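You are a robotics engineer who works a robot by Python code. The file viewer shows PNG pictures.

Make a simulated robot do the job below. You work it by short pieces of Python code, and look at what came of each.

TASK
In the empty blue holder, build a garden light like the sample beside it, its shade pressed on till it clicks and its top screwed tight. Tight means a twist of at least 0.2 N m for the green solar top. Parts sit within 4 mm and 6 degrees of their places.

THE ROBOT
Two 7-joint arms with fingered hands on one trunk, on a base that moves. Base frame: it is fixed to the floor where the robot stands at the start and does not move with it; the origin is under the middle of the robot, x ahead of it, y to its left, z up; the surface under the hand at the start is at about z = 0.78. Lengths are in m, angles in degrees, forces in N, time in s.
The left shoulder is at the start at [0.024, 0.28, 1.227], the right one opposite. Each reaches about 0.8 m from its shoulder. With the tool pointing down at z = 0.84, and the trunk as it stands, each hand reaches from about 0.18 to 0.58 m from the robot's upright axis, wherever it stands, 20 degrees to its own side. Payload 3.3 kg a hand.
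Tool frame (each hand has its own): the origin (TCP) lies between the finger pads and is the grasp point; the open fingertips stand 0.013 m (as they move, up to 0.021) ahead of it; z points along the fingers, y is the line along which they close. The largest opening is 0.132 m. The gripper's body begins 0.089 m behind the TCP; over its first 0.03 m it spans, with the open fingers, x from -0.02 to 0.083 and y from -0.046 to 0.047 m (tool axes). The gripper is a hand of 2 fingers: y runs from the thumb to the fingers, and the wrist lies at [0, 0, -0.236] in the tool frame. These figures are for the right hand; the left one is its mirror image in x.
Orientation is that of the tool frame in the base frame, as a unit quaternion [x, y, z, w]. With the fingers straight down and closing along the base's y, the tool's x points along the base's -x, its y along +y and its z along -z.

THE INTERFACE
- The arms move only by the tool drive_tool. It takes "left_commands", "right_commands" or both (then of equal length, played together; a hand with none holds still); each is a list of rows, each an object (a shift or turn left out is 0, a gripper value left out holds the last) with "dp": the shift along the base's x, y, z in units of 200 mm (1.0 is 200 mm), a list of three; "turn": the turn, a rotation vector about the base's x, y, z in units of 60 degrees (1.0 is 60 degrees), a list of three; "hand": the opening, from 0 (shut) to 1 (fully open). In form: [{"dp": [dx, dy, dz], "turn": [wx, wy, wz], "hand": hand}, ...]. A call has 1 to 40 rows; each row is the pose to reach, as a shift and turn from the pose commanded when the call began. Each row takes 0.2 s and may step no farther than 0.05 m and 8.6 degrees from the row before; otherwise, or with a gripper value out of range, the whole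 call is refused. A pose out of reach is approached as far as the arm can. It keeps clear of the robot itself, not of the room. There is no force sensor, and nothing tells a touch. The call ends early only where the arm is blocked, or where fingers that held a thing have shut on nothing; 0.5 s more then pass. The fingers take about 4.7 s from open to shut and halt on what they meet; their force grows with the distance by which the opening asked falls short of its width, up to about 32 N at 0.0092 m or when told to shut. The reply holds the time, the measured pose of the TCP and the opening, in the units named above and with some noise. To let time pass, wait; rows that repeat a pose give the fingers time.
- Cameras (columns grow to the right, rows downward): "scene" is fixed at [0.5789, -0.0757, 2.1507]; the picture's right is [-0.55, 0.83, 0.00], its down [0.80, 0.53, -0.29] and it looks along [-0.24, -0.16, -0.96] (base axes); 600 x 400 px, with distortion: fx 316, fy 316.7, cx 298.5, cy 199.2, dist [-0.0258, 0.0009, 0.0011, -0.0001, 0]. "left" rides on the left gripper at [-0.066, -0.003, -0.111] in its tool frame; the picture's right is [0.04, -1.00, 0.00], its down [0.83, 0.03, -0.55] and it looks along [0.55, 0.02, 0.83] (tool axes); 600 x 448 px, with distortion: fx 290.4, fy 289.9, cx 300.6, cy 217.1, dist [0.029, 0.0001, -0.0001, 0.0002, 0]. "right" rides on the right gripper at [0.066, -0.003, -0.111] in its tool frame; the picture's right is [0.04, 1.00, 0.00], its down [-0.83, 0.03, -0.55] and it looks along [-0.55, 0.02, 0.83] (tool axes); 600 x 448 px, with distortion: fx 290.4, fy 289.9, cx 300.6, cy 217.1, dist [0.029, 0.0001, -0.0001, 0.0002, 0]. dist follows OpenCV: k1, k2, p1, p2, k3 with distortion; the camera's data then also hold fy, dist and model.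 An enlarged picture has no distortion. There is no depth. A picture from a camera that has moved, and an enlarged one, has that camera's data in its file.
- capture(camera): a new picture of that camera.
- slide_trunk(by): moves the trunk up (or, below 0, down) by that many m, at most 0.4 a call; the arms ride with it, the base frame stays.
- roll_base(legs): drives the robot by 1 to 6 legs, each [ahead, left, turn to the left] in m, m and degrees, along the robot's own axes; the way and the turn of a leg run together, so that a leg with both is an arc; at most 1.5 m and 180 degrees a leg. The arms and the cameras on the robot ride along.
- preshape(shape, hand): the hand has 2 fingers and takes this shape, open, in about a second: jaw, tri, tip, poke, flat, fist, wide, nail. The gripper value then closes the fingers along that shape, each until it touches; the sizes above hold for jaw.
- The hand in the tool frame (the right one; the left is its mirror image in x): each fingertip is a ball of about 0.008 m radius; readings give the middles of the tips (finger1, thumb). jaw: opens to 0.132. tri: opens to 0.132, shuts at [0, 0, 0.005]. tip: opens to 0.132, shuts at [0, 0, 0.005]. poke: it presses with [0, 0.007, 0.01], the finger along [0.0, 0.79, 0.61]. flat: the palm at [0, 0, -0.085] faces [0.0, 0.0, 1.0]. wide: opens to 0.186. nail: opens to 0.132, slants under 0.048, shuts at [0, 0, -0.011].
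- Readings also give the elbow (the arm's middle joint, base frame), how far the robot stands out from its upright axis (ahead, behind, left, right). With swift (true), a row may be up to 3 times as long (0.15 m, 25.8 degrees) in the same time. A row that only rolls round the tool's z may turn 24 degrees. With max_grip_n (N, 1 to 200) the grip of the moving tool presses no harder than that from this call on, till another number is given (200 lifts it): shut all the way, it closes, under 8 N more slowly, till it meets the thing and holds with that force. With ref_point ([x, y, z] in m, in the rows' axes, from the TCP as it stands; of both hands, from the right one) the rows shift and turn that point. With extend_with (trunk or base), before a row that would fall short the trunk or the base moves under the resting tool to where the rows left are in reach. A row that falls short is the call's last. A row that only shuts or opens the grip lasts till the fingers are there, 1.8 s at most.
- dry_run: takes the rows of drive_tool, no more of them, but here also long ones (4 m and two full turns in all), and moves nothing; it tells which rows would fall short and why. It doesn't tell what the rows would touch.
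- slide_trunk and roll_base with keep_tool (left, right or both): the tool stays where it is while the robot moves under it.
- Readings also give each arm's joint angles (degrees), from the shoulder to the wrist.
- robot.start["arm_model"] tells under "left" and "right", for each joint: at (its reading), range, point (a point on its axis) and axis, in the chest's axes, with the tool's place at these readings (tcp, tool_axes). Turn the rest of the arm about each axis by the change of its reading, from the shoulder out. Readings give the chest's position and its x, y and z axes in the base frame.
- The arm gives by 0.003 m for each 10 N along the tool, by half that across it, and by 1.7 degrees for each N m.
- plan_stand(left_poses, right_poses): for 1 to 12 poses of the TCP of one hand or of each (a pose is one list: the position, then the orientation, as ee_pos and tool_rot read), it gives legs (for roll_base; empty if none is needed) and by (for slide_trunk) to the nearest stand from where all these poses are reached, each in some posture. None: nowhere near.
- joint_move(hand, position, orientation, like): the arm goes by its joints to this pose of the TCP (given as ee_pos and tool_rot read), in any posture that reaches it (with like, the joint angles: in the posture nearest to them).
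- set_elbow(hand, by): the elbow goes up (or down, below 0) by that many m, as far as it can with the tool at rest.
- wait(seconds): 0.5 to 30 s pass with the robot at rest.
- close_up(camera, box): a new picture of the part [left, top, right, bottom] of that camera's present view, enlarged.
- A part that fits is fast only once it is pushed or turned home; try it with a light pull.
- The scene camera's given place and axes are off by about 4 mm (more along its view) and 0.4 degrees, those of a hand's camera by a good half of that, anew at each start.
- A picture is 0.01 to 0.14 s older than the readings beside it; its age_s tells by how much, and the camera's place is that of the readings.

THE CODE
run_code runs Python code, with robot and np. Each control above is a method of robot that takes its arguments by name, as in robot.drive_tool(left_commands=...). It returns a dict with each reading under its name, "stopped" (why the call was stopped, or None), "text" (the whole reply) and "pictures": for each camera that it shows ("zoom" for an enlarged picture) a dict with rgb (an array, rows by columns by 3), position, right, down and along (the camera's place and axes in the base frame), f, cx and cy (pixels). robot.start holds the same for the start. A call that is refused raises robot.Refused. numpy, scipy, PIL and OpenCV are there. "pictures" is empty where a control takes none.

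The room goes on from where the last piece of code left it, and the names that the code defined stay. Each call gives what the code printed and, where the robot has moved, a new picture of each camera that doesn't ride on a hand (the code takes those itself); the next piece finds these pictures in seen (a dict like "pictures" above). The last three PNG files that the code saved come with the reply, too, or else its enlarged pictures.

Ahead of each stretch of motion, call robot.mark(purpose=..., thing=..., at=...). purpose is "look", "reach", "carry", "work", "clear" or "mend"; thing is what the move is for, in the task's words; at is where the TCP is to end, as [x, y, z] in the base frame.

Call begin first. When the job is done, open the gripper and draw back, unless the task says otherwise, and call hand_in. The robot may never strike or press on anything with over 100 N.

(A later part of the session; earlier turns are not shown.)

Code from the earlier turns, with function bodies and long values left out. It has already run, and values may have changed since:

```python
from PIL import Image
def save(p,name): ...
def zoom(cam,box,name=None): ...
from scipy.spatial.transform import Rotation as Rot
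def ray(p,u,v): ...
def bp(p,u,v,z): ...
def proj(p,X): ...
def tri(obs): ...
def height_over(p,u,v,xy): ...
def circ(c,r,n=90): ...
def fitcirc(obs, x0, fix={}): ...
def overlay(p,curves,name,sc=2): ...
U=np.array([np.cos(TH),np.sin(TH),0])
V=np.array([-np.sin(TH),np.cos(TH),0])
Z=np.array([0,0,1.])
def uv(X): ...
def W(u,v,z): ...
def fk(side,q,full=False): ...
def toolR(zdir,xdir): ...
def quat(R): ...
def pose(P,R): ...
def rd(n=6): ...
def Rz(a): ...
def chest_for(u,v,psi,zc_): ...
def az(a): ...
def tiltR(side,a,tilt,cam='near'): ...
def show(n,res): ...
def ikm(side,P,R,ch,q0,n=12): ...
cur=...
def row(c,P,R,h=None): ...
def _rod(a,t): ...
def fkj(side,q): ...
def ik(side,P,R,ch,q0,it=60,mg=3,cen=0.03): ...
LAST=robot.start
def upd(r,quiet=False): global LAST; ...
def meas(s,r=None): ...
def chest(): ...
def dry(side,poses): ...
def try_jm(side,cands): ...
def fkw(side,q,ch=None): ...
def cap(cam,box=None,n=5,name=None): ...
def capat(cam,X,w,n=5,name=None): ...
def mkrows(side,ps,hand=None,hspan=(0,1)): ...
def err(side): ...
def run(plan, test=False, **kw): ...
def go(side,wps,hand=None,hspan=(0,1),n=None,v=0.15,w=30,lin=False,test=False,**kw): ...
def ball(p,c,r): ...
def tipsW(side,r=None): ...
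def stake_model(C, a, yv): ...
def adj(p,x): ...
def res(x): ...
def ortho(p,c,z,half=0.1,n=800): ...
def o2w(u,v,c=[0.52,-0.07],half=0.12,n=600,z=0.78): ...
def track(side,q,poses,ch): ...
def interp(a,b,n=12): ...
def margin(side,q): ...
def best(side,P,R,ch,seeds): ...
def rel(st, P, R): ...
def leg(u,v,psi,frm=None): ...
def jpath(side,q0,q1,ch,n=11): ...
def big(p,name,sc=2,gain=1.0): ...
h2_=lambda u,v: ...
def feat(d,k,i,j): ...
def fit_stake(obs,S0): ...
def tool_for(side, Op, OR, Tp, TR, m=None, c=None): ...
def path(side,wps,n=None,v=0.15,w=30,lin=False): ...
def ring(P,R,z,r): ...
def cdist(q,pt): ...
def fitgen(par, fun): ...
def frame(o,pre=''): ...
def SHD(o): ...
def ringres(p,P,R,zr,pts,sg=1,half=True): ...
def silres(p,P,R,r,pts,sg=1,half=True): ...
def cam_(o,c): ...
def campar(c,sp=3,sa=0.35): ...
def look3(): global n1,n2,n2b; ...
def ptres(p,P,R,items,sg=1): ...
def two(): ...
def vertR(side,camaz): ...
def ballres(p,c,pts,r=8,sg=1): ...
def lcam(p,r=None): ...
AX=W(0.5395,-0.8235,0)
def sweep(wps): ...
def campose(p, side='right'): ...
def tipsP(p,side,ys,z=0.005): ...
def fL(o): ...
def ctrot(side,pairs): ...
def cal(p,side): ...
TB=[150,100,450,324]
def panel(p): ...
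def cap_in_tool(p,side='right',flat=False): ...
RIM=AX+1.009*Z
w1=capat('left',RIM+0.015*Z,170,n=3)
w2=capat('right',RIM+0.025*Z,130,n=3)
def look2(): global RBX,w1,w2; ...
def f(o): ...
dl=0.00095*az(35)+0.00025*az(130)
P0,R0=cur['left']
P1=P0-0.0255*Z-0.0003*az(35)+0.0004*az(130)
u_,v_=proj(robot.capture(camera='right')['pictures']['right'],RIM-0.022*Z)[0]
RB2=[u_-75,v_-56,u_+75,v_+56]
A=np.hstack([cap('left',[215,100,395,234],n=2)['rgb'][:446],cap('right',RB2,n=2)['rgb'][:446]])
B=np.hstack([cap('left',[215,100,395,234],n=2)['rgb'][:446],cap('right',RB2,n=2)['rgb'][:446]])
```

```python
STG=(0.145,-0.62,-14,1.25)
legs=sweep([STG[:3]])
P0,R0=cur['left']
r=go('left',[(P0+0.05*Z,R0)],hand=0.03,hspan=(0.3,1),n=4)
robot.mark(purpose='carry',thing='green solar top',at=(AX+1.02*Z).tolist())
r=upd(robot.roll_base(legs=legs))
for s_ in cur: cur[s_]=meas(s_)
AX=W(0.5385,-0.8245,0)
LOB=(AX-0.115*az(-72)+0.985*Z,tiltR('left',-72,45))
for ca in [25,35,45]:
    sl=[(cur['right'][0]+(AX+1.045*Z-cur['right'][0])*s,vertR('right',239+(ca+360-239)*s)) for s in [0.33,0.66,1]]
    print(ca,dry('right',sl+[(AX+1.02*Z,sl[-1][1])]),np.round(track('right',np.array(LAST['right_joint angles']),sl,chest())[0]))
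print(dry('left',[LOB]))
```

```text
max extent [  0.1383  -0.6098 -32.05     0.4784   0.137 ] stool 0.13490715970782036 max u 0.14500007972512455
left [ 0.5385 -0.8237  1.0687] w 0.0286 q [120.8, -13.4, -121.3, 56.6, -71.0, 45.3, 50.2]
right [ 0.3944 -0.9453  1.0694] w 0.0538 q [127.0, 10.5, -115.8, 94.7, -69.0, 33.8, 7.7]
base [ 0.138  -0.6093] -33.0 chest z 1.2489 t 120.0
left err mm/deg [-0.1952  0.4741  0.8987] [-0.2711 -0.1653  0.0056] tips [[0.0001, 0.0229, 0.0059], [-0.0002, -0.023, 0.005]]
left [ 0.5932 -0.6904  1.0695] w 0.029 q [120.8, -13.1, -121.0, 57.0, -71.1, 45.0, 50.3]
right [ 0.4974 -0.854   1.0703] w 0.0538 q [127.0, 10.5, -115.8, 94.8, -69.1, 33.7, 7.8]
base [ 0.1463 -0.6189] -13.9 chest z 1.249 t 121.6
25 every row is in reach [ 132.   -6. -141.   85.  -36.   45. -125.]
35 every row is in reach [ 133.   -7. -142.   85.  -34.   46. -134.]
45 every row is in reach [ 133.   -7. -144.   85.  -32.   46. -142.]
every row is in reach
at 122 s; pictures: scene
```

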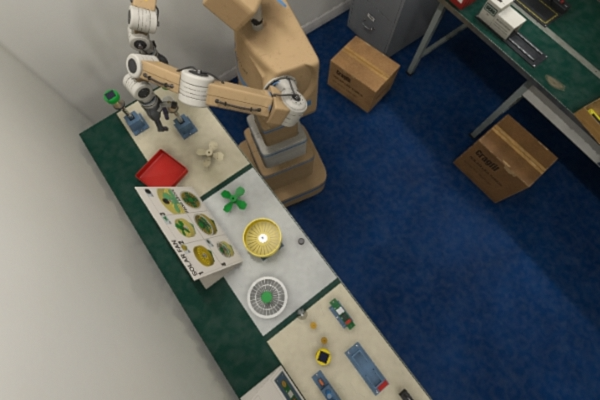

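```python
P0=cur['right'][0]; HV=AX+1.029*Z
pr_=path('right',[(P0+(HV-P0)*0.5+0.008*Z,vertR('right',315)),(HV,vertR('right',30))],w=36); n=len(pr_)
pl_=path('left',[LOB],n=14); pl_=pl_+[pl_[-1]]*(n-len(pl_))
robot.mark(purpose='carry',thing='green solar top',at=HV.tolist())
r=run({'right':(pr_,),'left':(pl_,0.085,(0,0.6))})
def look4():
    global w1,w2,LBX
    if LBX is None:
        u_,v_=proj(robot.capture(camera='left')['pictures']['left'],AX+0.99*Z)[0]; LBX=[u_-85,v_-63,u_+85,v_+64]
    w1=cap('left',LBX,n=3); w2=cap('right',TB,n=2); big(w1,'a.png',gain=1.3); save(cap('right',[150,30,450,254],n=1),'b.png'); print(cap_in_tool(w2))
LBX=None
if r: look4()
```

```text
left [ 0.504  -0.7157  0.9838] w 0.0827 q [98.2, 22.3, -111.5, 125.2, -32.6, -32.7, 29.7]
right [ 0.5395 -0.823   1.0281] w 0.0538 q [126.8, -2.6, -132.9, 84.6, -48.2, 39.7, -135.3]
base [ 0.1463 -0.6189] -13.9 chest z 1.2478 t 127.2
right err mm/deg [ 0.9796  1.4863 -0.9   ] [ 0.1597  0.2005 -0.1017] tips [[0.0009, 0.0348, 0.0053], [0.0002, -0.0352, 0.0036]]
left err mm/deg [ 1.0618 -0.5495 -1.2   ] [-0.1552  0.2137  0.292 ] tips [[0.0005, 0.0503, 0.0053], [0.0005, -0.051, 0.0044]]
(array([-0.21, -0.22, -5.61, -0.71,  0.28, 49.87]), np.float64(0.12))
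at 127 s; pictures: scene, a.png, b.png
```

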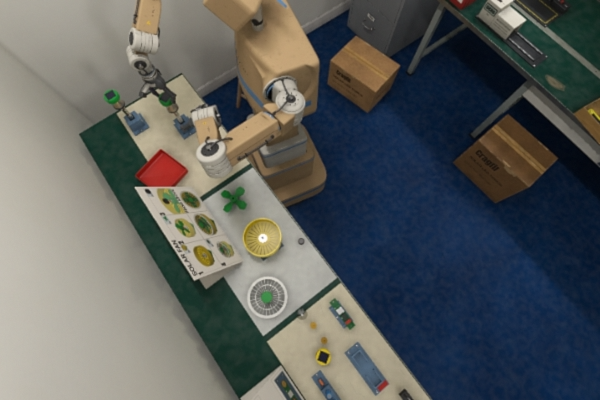

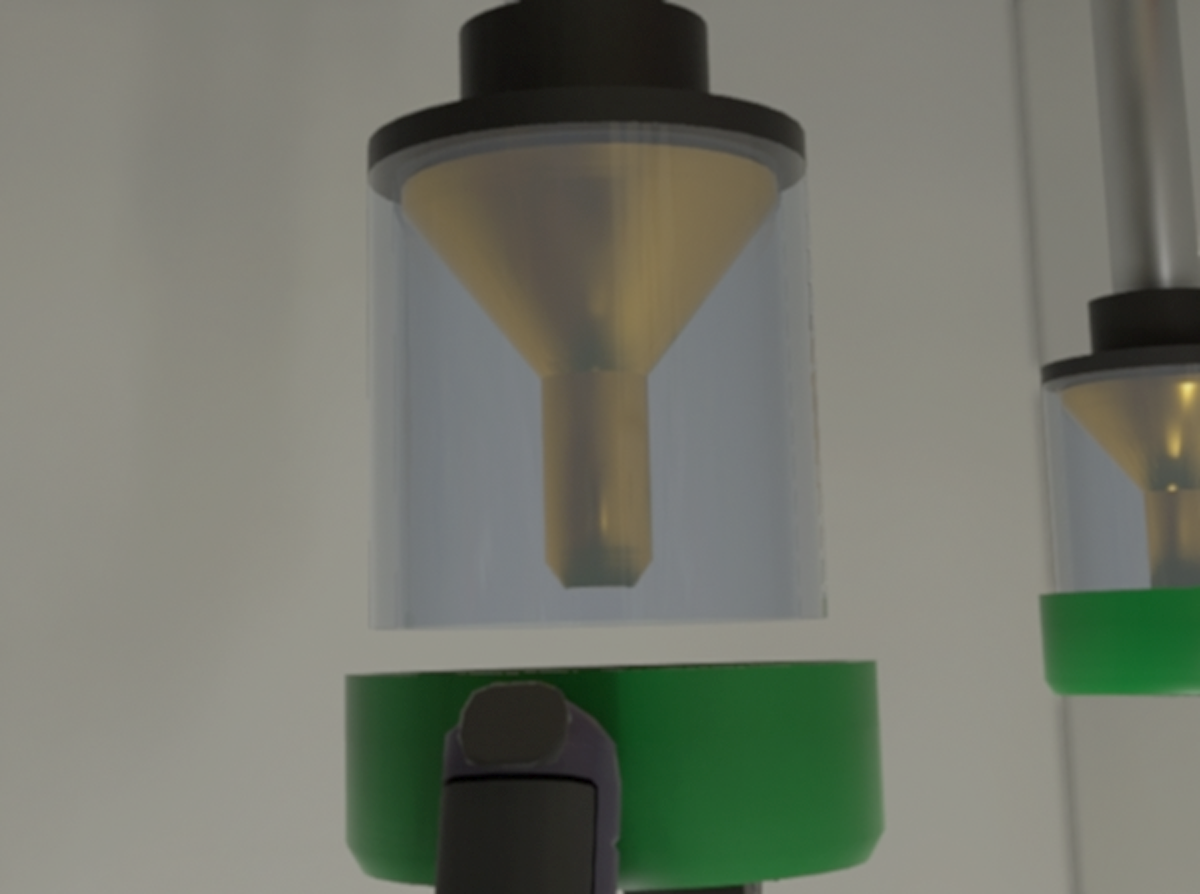

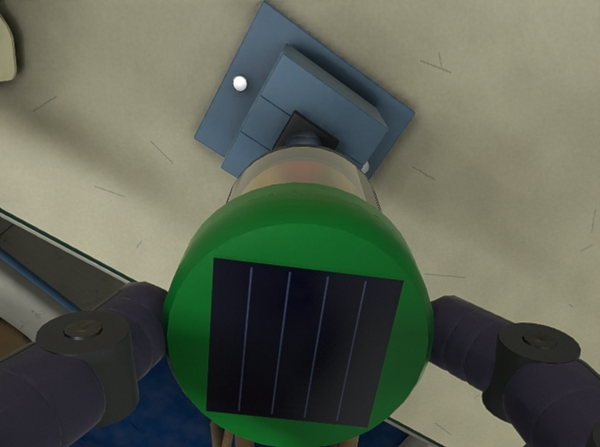

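```python
w3=cap('right',[225,80,375,192],n=3); big(w3,'a.png',gain=1.5); w4=capat('scene',AX+0.99*Z,45,n=3); big(w4,'b.png',gain=1.3)
```

```text
at 127 s; pictures: a.png, b.png
```

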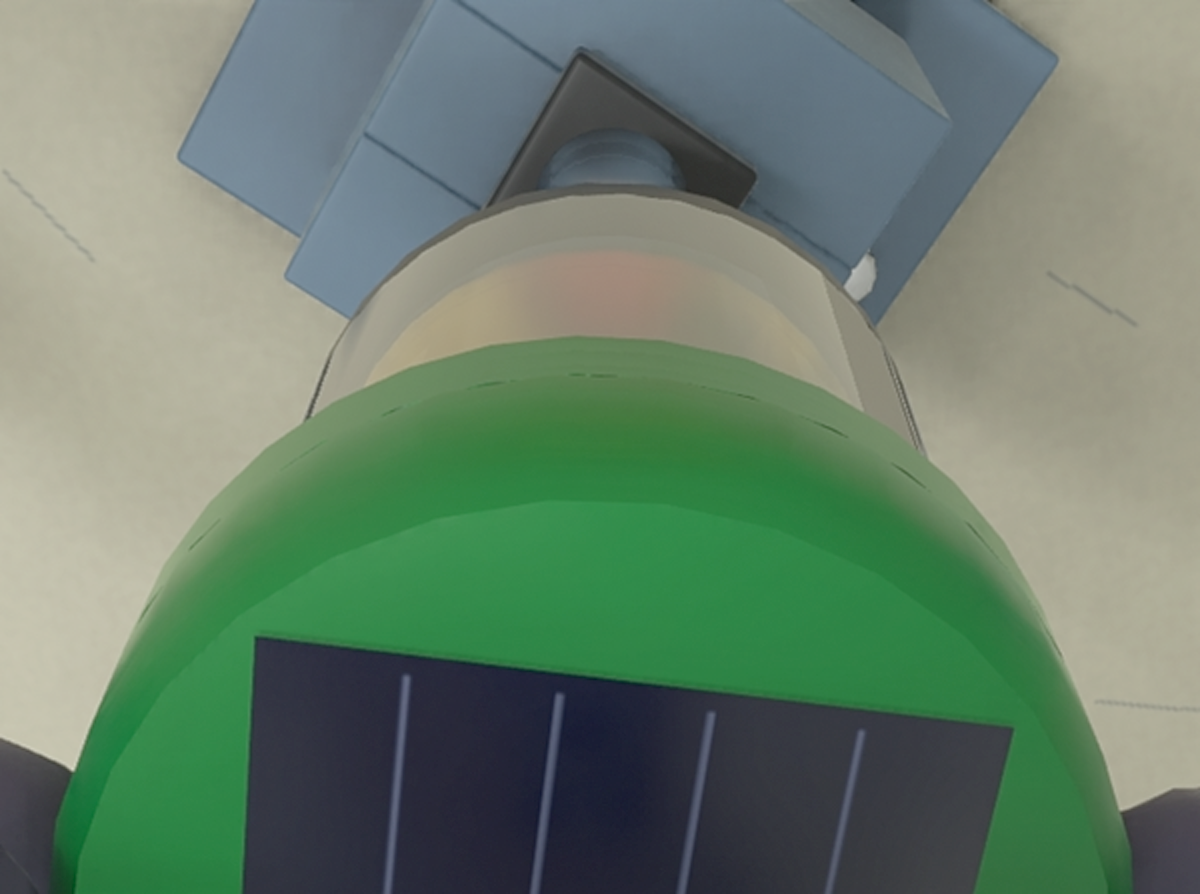

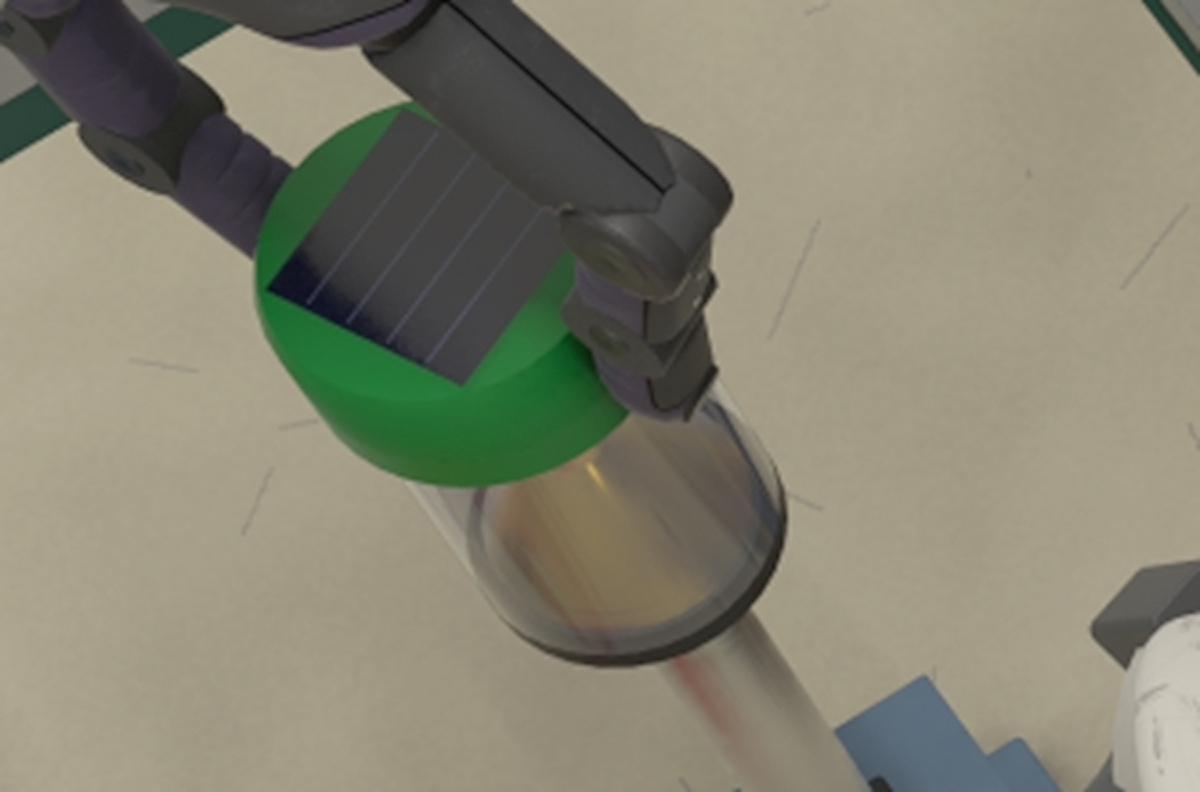

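```python
w1c=cal(w1,'left');w3c=cal(w3,'right');w2c=cal(w2,'right')
ct=cap_in_tool(w2)[0]; mR=campose(w2); CTOP=mR[0]+mR[1]@ct[:3]/1000
def f(o):
    P,R=frame(o); Q,QR=frame(o,'p'); a=adj(w1c,cam_(o,'l')); b=w3c
    return [ringres(a,P,R,(0,o['Rc']),[(400,673.5),(610,667),(830,661)]),silres(a,P,R,o['Rc'],[(345,685),(346,835),(877,670),(885,822)]),
      silres(a,Q,QR,26.2,[(367,165),(805,150),(370,622),(827,608)]),ringres(a,Q,QR,(0,26.2),[(420,629),(600,625),(790,618)],1.5),ringres(a,Q,QR,(-o['H'],26.2),[(587,123)]),ringres(a,Q,QR,(-o['H']-3.9,26.2),[(587,86)]),
      ringres(b,P,R,(0,o['Rc']),[(610,336),(400,372),(820,387),(250,462),(960,487),(160,580)]),ringres(b,P,R,(o['Hc'],28.1),[(610,498),(400,537),(830,547),(76,880)]),
      ringres(b,Q,QR,(-o['H']-3.9,26.2),[(612,183),(460,221),(770,223)]),ringres(b,Q,QR,(-o['H'],26.2),[(612,194)]),silres(b,Q,QR,26.2,[(306,415),(325,360),(920,440),(893,366)]),(P+R[:,2]*(o['Hc']+0.3)/1000-CTOP)*1000/0.3]
o=fitgen(dict(u=(539,None),v=(-824,None),z=(1012,None),a=(0,None),b=(0,None),pu=(538,None),pv=(-826,None),pz=(1007,None),pa=(0,0.3),pb=(0,0.3),Rc=(29.8,0.5),H=(52.8,0.3),Hc=(22,1),**campar('l')),f)
P,R=frame(o); Q,QR=frame(o,'p'); print(uv(Q-P)*1000, uv(mR[0])); print('cap in tool',mR[1].T@(P-mR[0])*1000,np.degrees(mR[1].T@R[:,2]), 'tool axis',np.degrees(uv(mR[1][:,2])))
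```

```text
u=539.60(0.14) v=-822.32(0.12) z=1011.18(0.48) a=0.37(0.35) b=0.49(0.29) pu=538.84(0.18) pv=-824.00(0.26) pz=1006.38(0.52) pa=0.10(0.25) pb=0.18(0.18) Rc=29.90(0.10) H=52.83(0.22) Hc=21.82(0.47) l0=1.28(1.31) l1=4.79(0.73) l2=-1.99(1.31) l3=0.12(0.29) l4=0.13(0.15) l5=0.06(0.32)
res [-0.3  0.3 -0.1  0.2  0.3  0.2 -0.1 -0.4 -0.2 -0.6 -0.4  0.  -0.6  0.5 -0.5  0.4 -0.4 -0.4 -0.1  0.6  0.8 -0.7  1.1 -2.3  1.1  1.9 -0.3 -0.6  1.5
 -0.  -0.2 -0.1 -0.4 -1.   0.4 -0.6  0.6]
[-0.7555 -1.6822 -4.8004] [ 0.5399 -0.8224  1.0275]
cap in tool [-0.1833 -0.1484 16.3242] [  0.1488   0.3145 -57.2943] tool axis [ -0.2017   0.1673 -57.2948]
at 127 s; pictures: none, as the robot has not moved
```

```python
P0,R0=cur['right']
M=Rot.from_rotvec(np.radians(-0.25*U-0.3*V)).as_matrix(); R1=M@R0
P1=P0+W(-0.00085,-0.0016,-0.004)
r=go('right',[(P1,R1)],n=4)
def edges():
    # cap's lower edge and shade's plate in the left camera
    im=w1['rgb'].astype(float); g=(im[...,1]>1.5*im[...,0])&(im[...,1]>1.3*im[...,2]); g[:,490:]=False
    dk=im.mean(2)<0.55*np.median(im[:,60:140].mean(2)); dk[:,490:]=False
    ys=np.where(g.sum(1)>60)[0]; y0=ys[0]; xs=np.where(g[y0+10])[0]; l,r_=xs[0],xs[-1]
    yl=np.argmax(g[:,l+6]); yr=np.argmax(g[:,r_-6]); wid=dk[:130].sum(1); k=max(range(130),key=lambda y:np.ptp(np.where(dk[y])[0]) if dk[y].any() else 0); px=np.where(dk[k])[0]
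    return dict(capL=l,capR=r_,capC=(l+r_)/2,yl=yl,yr=yr,plateC=(px[0]+px[-1])/2,plateY=(np.argmax(dk[:,px[0]+25])+np.argmax(dk[:,px[-1]-25]))/2)
print(edges())
look4(); print(edges()); w3=cap('right',[225,80,375,192],n=3); big(w3,'b.png',gain=1.5)
```

```text
left [ 0.5039 -0.7157  0.9838] w 0.0827 q [98.2, 22.3, -111.5, 125.2, -32.6, -32.7, 29.7]
right [ 0.5377 -0.8249  1.0247] w 0.0538 q [126.6, -2.4, -132.9, 85.3, -48.1, 38.6, -135.0]
base [ 0.1463 -0.6189] -13.9 chest z 1.2478 t 128.5
right err mm/deg [ 0.072   1.1781 -0.3   ] [ 0.1466  0.2513 -0.216 ] tips [[0.0009, 0.0348, 0.0053], [0.0002, -0.0352, 0.0036]]
{'capL': np.int64(180), 'capR': np.int64(436), 'capC': np.float64(308.0), 'yl': np.int64(339), 'yr': np.int64(332), 'plateC': np.float64(292.5), 'plateY': np.float64(53.0)}
(array([-0.22, -0.21, -5.59, -0.65,  0.3 , 49.87]), np.float64(0.1))
{'capL': np.int64(176), 'capR': np.int64(431), 'capC': np.float64(303.5), 'yl': np.int64(320), 'yr': np.int64(314), 'plateC': np.float64(293.5), 'plateY': np.float64(50.0)}
at 128 s; pictures: scene, a.png, b.png
```

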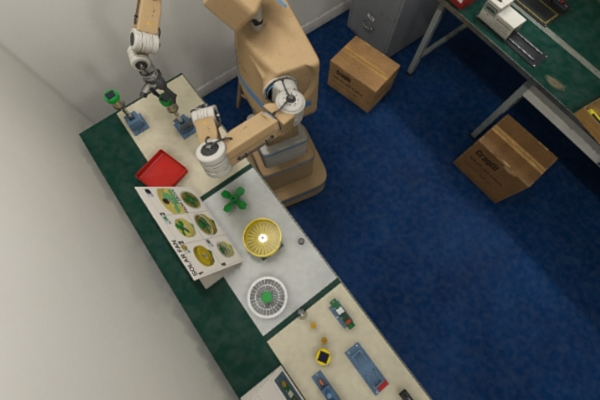

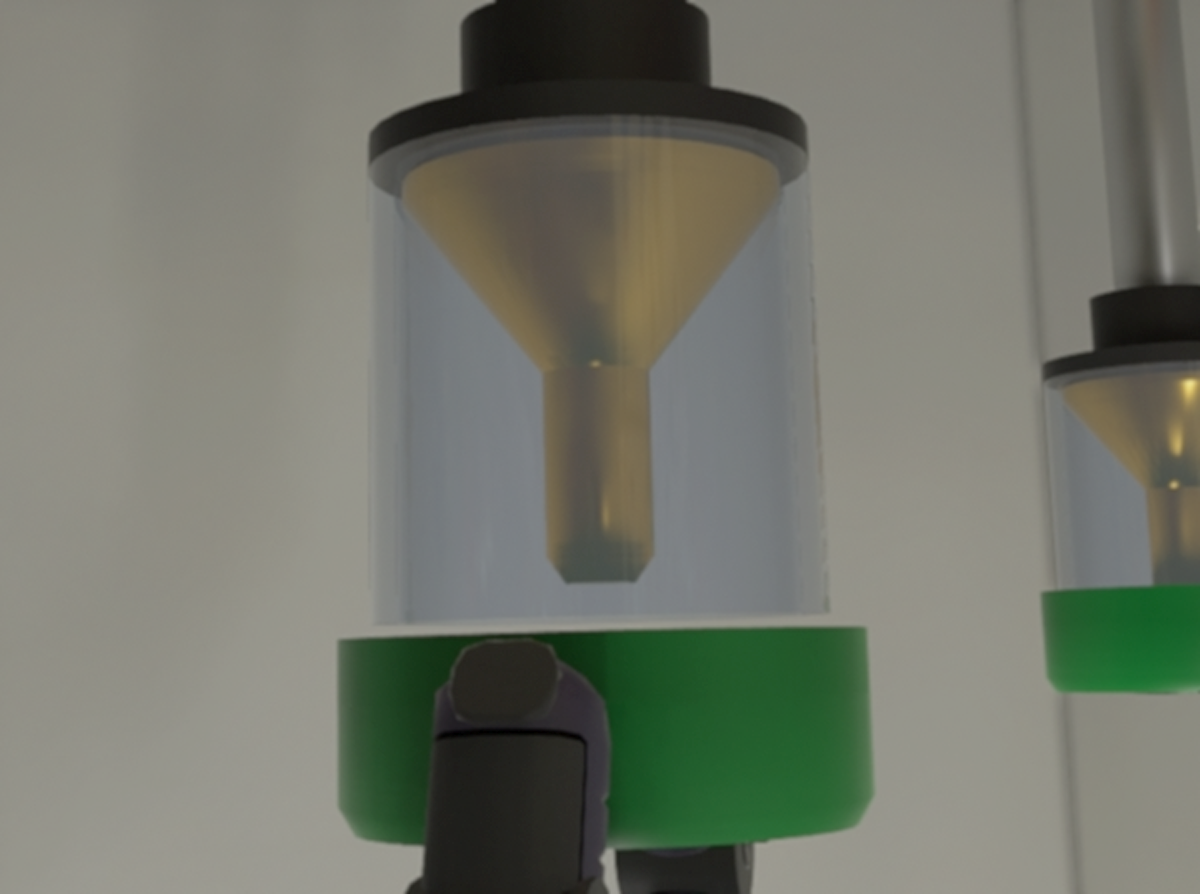

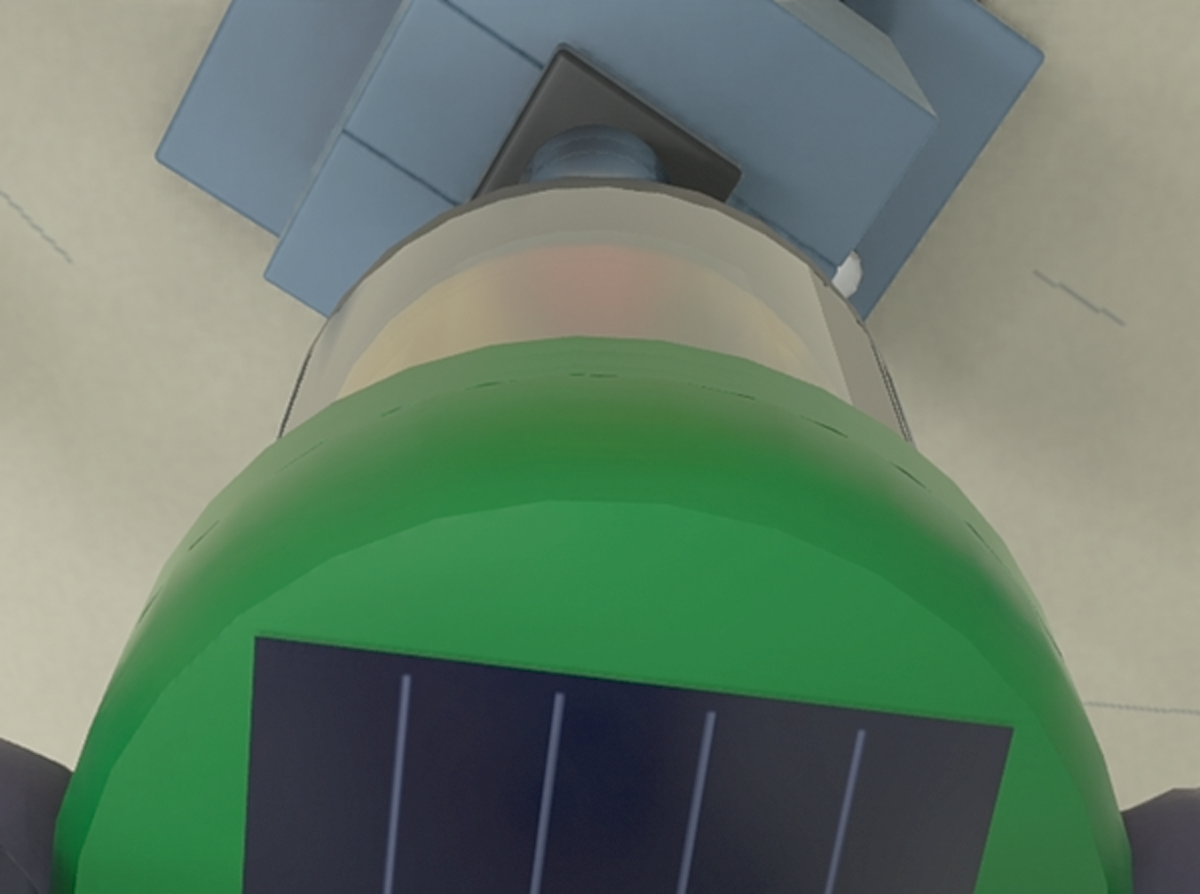

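```python
def edges():
    im=w1['rgb'].astype(float); G=im[...,1]-im[...,0]
    def cross(v,th):
        i=np.argmax(v>th); return i-1+(th-v[i-1])/(v[i]-v[i-1])
    yl=cross(G[:,174:184].mean(1),0.5*np.percentile(G[:,174:184].mean(1),93)); yr=cross(G[:,418:428].mean(1),0.5*np.percentile(G[:,418:428].mean(1),93))
    L=im.mean(2); pl=[cross(-L[:,a:a+6].mean(1),-0.62*L[5:15,a:a+6].mean()) for a in (207,376)]
    return round((yl+yr)/2-np.mean(pl),2),round(yl-yr,2)
E0=edges(); print(E0)
def overlap(): e=edges(); print('overlap mm',round((E0[0]-e[0])/4.37-1.5,2),'skew px',e[1])
P0,R0=cur['right']; ZTOP0=P0[2]
r=go('right',[(P0-0.0085*Z,R0)],n=5)
look4(); overlap()
```

```text
(np.float64(267.12), np.float64(5.71))
left [ 0.5037 -0.7156  0.9839] w 0.0827 q [98.2, 22.3, -111.5, 125.0, -32.5, -32.6, 29.6]
right [ 0.5375 -0.8252  1.0187] w 0.0538 q [125.7, -2.4, -133.0, 85.4, -47.7, 37.6, -134.8]
base [ 0.1463 -0.6189] -13.9 chest z 1.2492 t 129.8
right err mm/deg [-0.1425  0.8883  2.2   ] [ 0.1466  0.2513 -0.216 ] tips [[0.0009, 0.0348, 0.0053], [0.0002, -0.0352, 0.0036]]
(array([-0.17, -0.12, -6.39, -0.6 , -0.07, 49.88]), np.float64(0.11))
overlap mm 4.53 skew px 6.9
at 130 s; pictures: scene, a.png, b.png
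```

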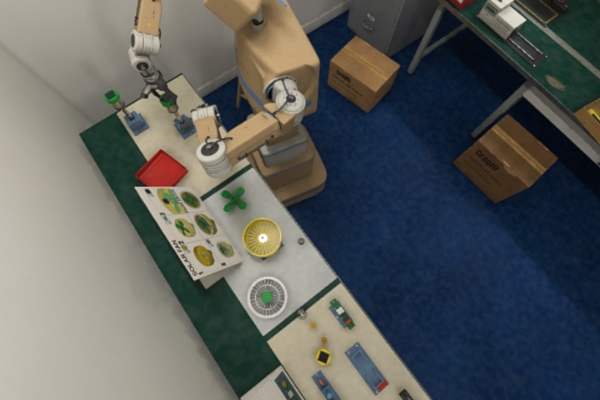

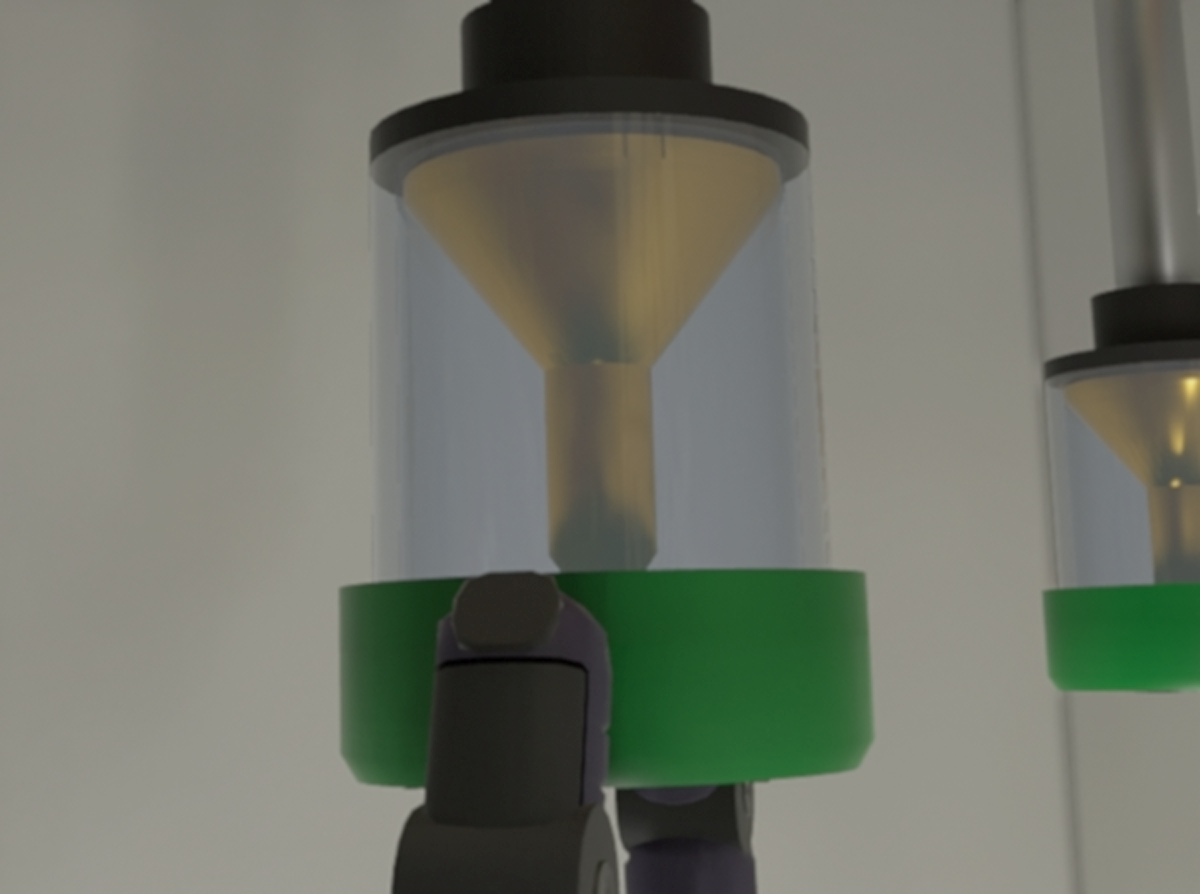

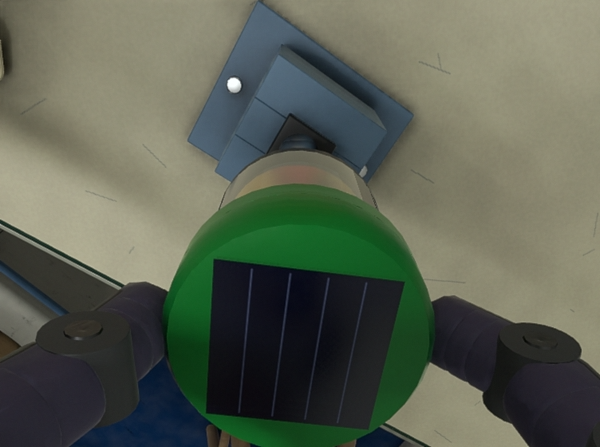

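```python
def roll(deg,dz=0,step=15,hand=None,**kw):
    P0,R0=cur['right']; n=int(np.ceil(abs(deg)/step*1.1)); s=np.linspace(0,1,n+1)[1:]; s=0.75*s+0.25*(3*s*s-2*s**3)
    return run({'right':([(P0+dz*t*Z,R0@Rz(deg*t)) for t in s],hand)},**kw)
robot.mark(purpose='work',thing='green solar top',at=(cur['right'][0]-0.003*Z).tolist())
r=roll(120,dz=-0.001,step=8)
look4(); overlap()
```

```text
left [ 0.5037 -0.7157  0.9835] w 0.0828 q [98.2, 22.3, -111.5, 125.1, -32.6, -32.6, 29.7]
right [ 0.5389 -0.826   1.0165] w 0.0538 q [115.7, 1.9, -115.0, 79.4, -71.1, 28.4, -27.1]
base [ 0.1463 -0.6189] -13.9 chest z 1.2482 t 133.6
right err mm/deg [1.299  0.1319 1.    ] [-0.0694  0.2443  0.0087] tips [[0.0009, 0.0348, 0.0053], [0.0002, -0.0352, 0.0036]]
(array([ 0.51, -0.05, -7.4 ,  0.38,  0.2 , 50.06]), np.float64(1.01))
overlap mm 5.72 skew px 6.75
at 134 s; pictures: scene, a.png, b.png
```

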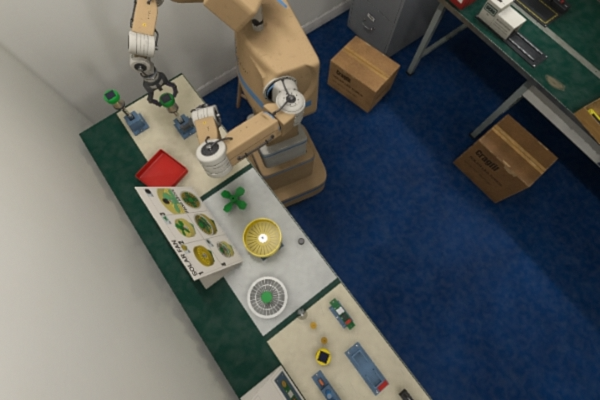

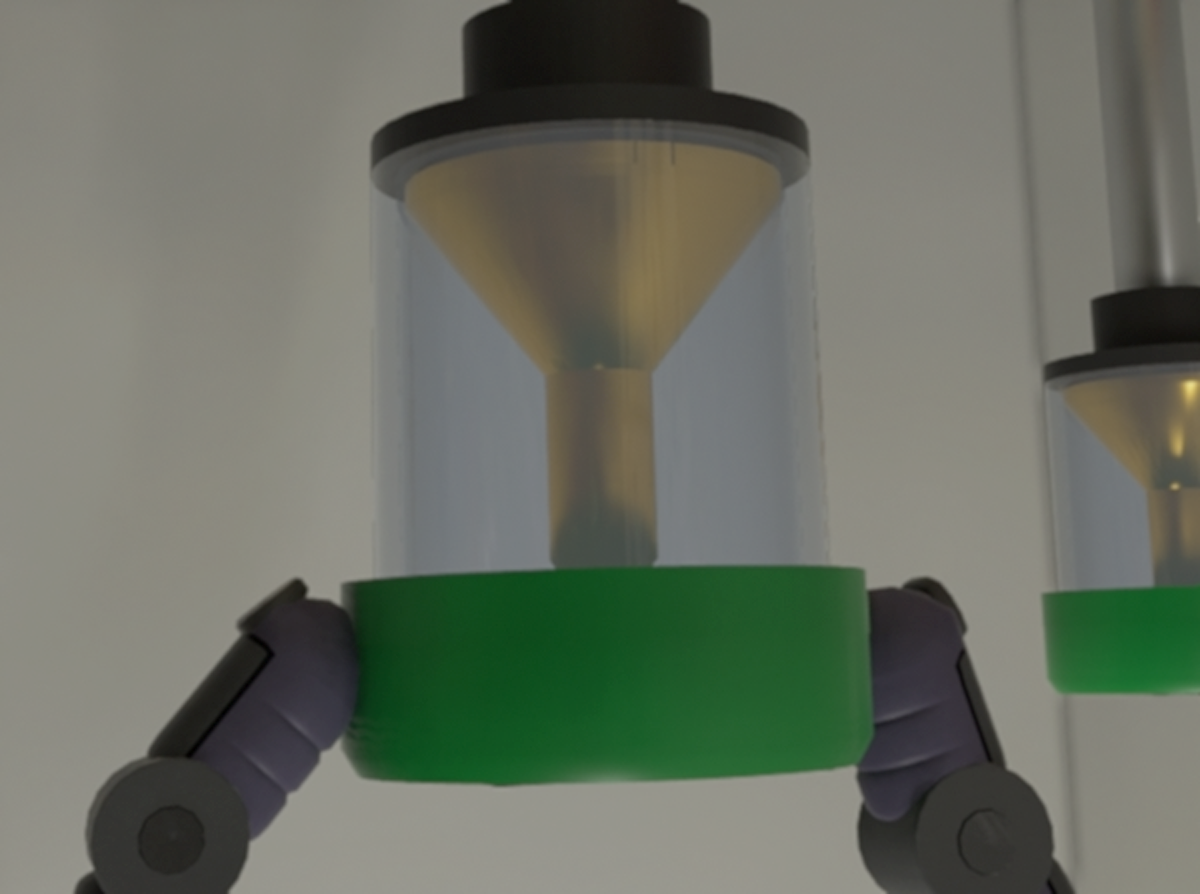

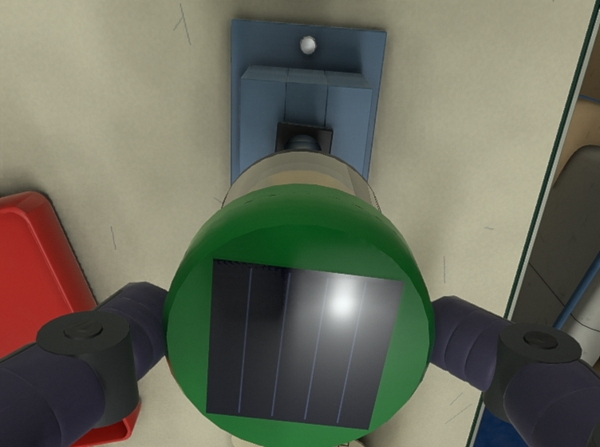

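```python
r=roll(185,dz=-0.0018,step=8)
if r: look4(); overlap()
```

```text
left [ 0.5036 -0.7154  0.9829] w 0.0828 q [98.3, 22.3, -111.4, 125.2, -32.6, -32.6, 29.8]
right [ 0.5381 -0.8253  1.0158] w 0.0538 q [114.4, 2.5, -112.9, 78.8, -73.0, 26.9, 156.6]
base [ 0.1463 -0.6189] -13.9 chest z 1.2478 t 139.2
right err mm/deg [0.4296 0.7754 2.1   ] [0.2703 0.1397 0.2089] tips [[0.0009, 0.0348, 0.0053], [0.0002, -0.0352, 0.0036]]
(array([-0.02, -0.17, -6.77,  0.34, -0.02, 49.88]), np.float64(0.13))
overlap mm 7.37 skew px 6.68
at 139 s; pictures: scene, a.png, b.png
```

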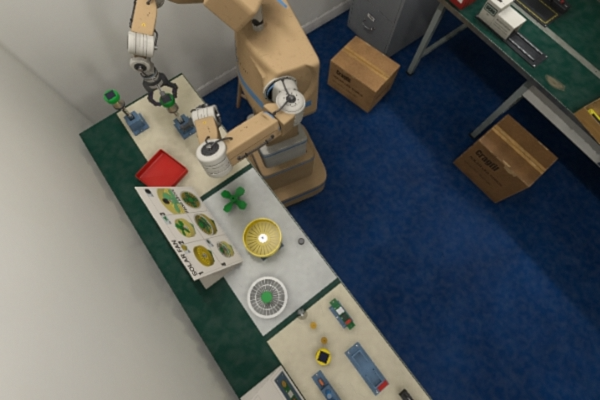

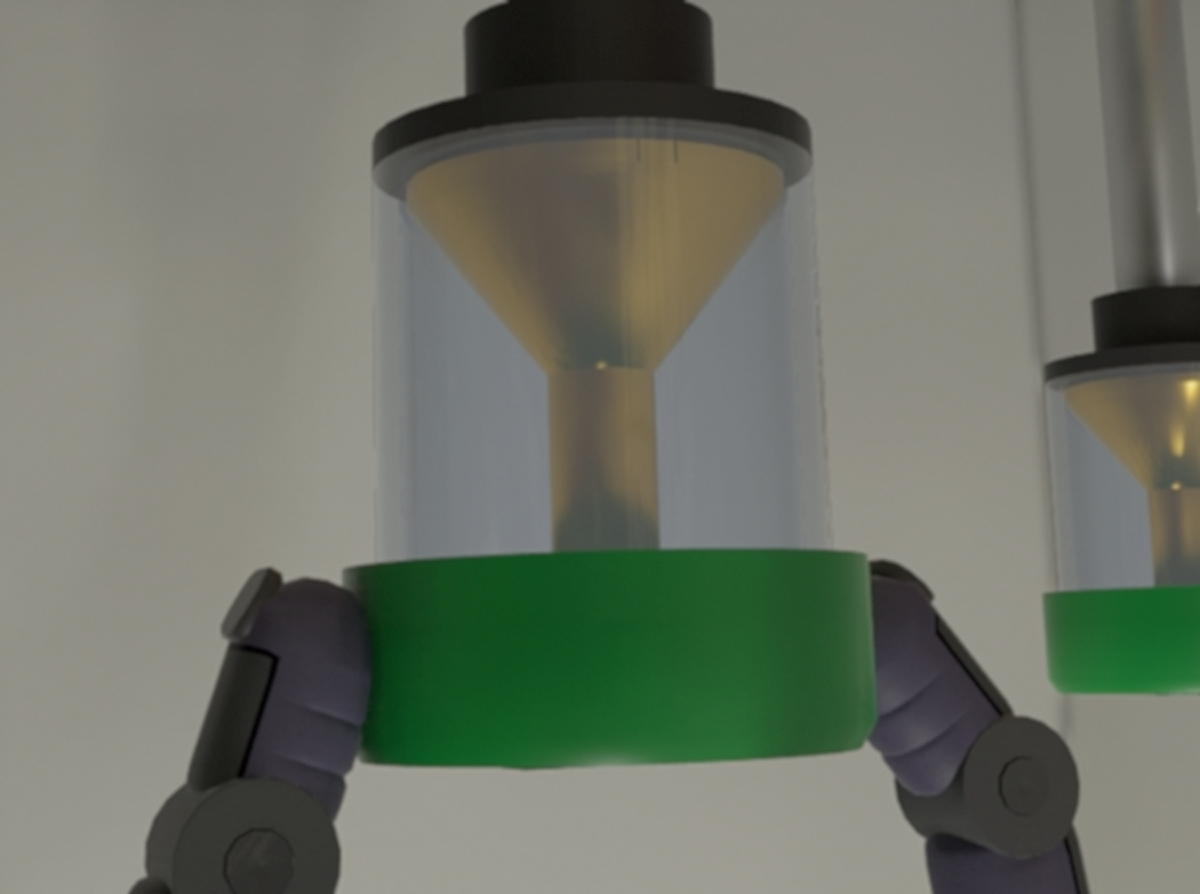

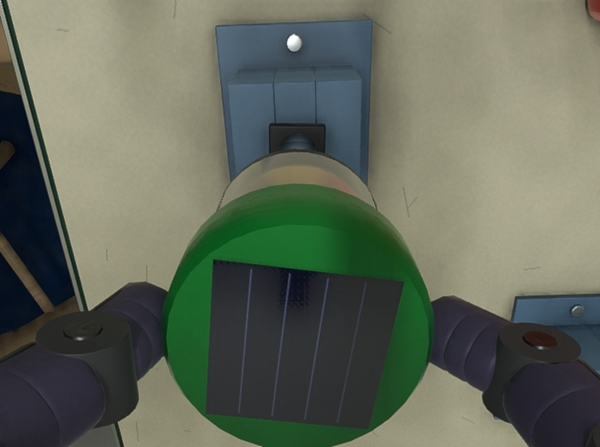

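```python
P0,R0=cur['right']; P1=P0+0.0015*Z
robot.mark(purpose='work',thing='green solar top',at=P1.tolist())
r=run({'right':([(P1,R0),(P1,R0)],0.074,(0.5,1))})
r=roll(-312,step=21)
if r: look4(); overlap()
```

```text
left [ 0.5038 -0.7153  0.9829] w 0.0828 q [98.4, 22.3, -111.4, 125.3, -32.7, -32.7, 29.9]
right [ 0.5387 -0.8258  1.0145] w 0.0729 q [114.2, 2.4, -113.0, 78.7, -73.0, 26.7, 156.8]
base [ 0.1463 -0.6189] -13.9 chest z 1.2477 t 140.5
right err mm/deg [ 1.0092  0.3464 -0.7   ] [ 0.2012  0.0483 -0.1078] tips [[-0.0003, 0.0446, 0.0049], [-0.0003, -0.0457, 0.0037]]
left [ 0.5039 -0.7153  0.9827] w 0.0828 q [98.1, 22.3, -111.5, 125.2, -32.5, -32.8, 29.6]
right [ 0.5378 -0.8263  1.0156] w 0.0729 q [124.7, -2.0, -132.0, 85.1, -49.3, 36.7, -143.0]
base [ 0.1463 -0.6189] -13.9 chest z 1.2492 t 144.5
right err mm/deg [ 0.1361 -0.1805  0.4   ] [ 0.1031  0.0901 -0.0647] tips [[-0.0003, 0.0446, 0.0049], [-0.0003, -0.0457, 0.0037]]
(array([-1.21, -1.13, -7.11, -0.17, -0.1 ,  1.5 ]), np.float64(0.23))
overlap mm 7.58 skew px 3.02
at 145 s; pictures: scene, a.png, b.png
```

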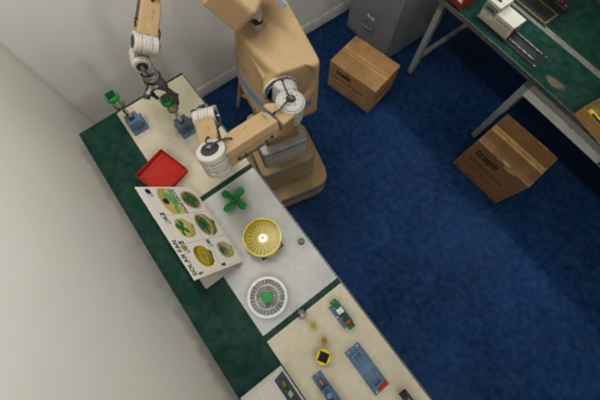

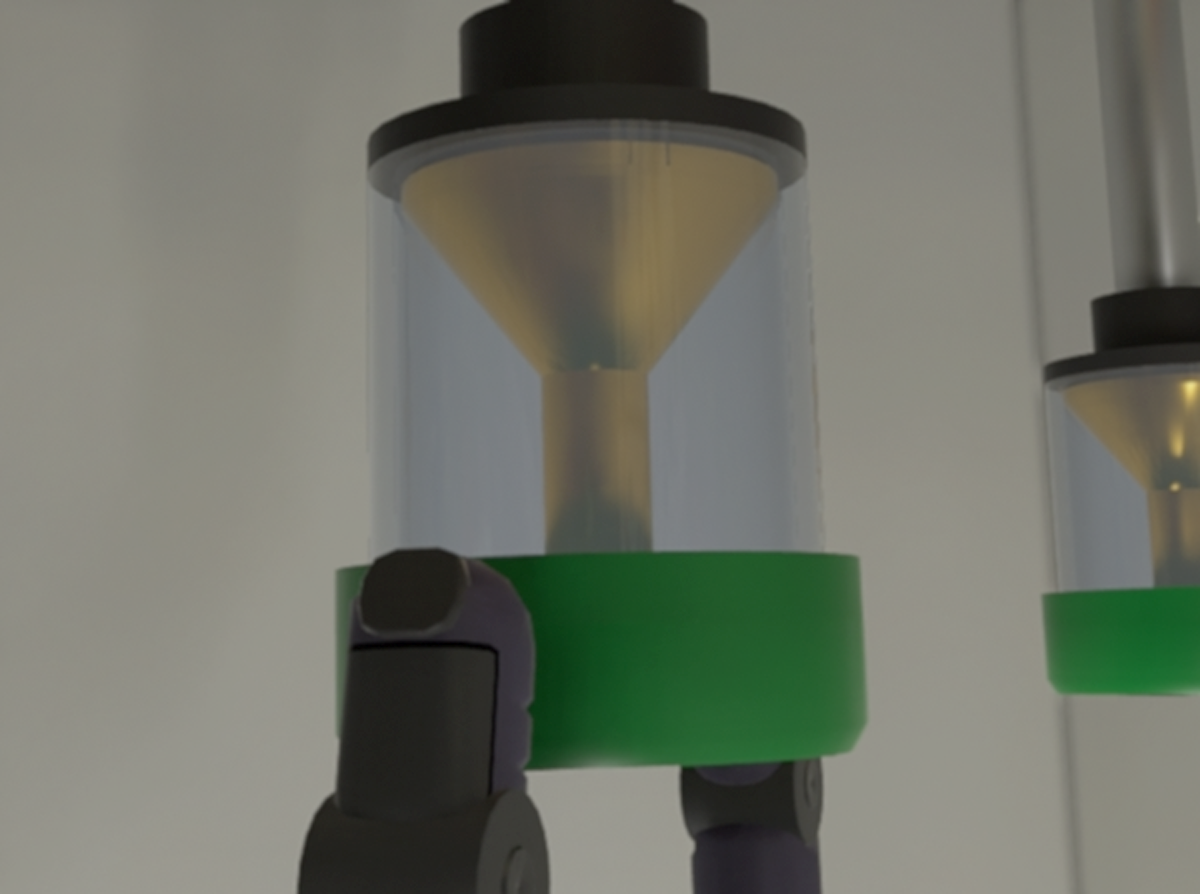

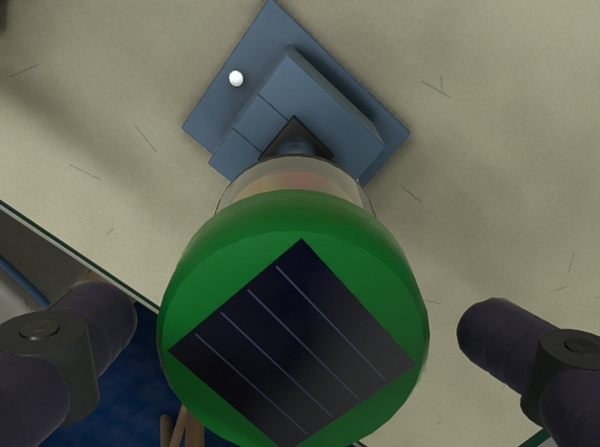

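```python
P0,R0=cur['right']; P1=P0+R0@np.array([-0.0009,-0.0008,-0.001])
r=go('right',[(P1,R0)],hand=0.066,n=2)
r=run({'right':([cur['right']],0.0)},max_grip_n=10)
print(cap_in_tool(cap('right',TB,n=2)))
r=roll(200,dz=-0.0024,step=8)
if r: look4(); overlap()
```

```text
left [ 0.5039 -0.7153  0.9828] w 0.0828 q [98.1, 22.3, -111.5, 125.2, -32.5, -32.8, 29.6]
right [ 0.5366 -0.8256  1.0151] w 0.0645 q [124.9, -1.7, -131.7, 85.6, -49.4, 36.5, -142.6]
base [ 0.1463 -0.6189] -13.9 chest z 1.2492 t 145.4
right err mm/deg [ 0.156   0.3539 -1.0933] [ 0.1031  0.0901 -0.0647] tips [[-0.0006, 0.0407, 0.0053], [0.0003, -0.0407, 0.0042]]
left [ 0.504  -0.7153  0.9828] w 0.0828 q [98.1, 22.3, -111.5, 125.2, -32.5, -32.8, 29.6]
right [ 0.5367 -0.8256  1.0147] w 0.0546 q [124.8, -1.8, -131.7, 85.6, -49.4, 36.4, -142.6]
base [ 0.1463 -0.6189] -13.9 chest z 1.2492 t 146.6
right err mm/deg [ 0.25    0.3877 -1.4933] [ 0.1031  0.0901 -0.0647] tips [[0.0005, 0.0356, 0.0048], [-0.0003, -0.0344, 0.0044]]
(array([ 0.26,  0.63, -7.09,  0.11, -0.1 ,  1.42]), np.float64(0.23))
left [ 0.5045 -0.7137  0.9819] w 0.0828 q [98.5, 21.5, -111.4, 125.8, -33.3, -33.7, 31.0]
right [ 0.5492 -0.8181  1.016 ] w 0.0082 q [116.1, 2.7, -114.8, 81.0, -69.0, 26.7, 47.2]
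base [ 0.1464 -0.619 ] -13.9 chest z 1.2476 t 152.7
right err mm/deg [12.7562  7.8661  2.2067] [ 0.7188 -1.4745  0.399 ] tips [[0.0001, 0.0062, 0.0014], [0.0001, -0.006, 0.0017]]
Traceback (most recent call last):
  File "code100", line 6, in <module>
    if r: look4(); overlap()
          ~~~~~^^
  File "code92", line 10, in look4
    w1=cap('left',LBX,n=3); w2=cap('right',TB,n=2); big(w1,'a.png',gain=1.3); save(cap('right',[150,30,450,254],n=1),'b.png'); print(cap_in_tool(w2))
                                                                                                                                     ~~~~~~~~~~~^^^^
  File "code79", line 18, in cap_in_tool
    a=cal(p,side); P,R=campose(p,side); q=panel(p)
                                          ~~~~~^^^
  File "code79", line 11, in panel
    assert len(q)==4,q
           ^^^^^^^^^
AssertionError: [[345.   5.]
 [351. 134.]
 [233. 142.]]
at 154 s; pictures: scene, a.png, b.png
```

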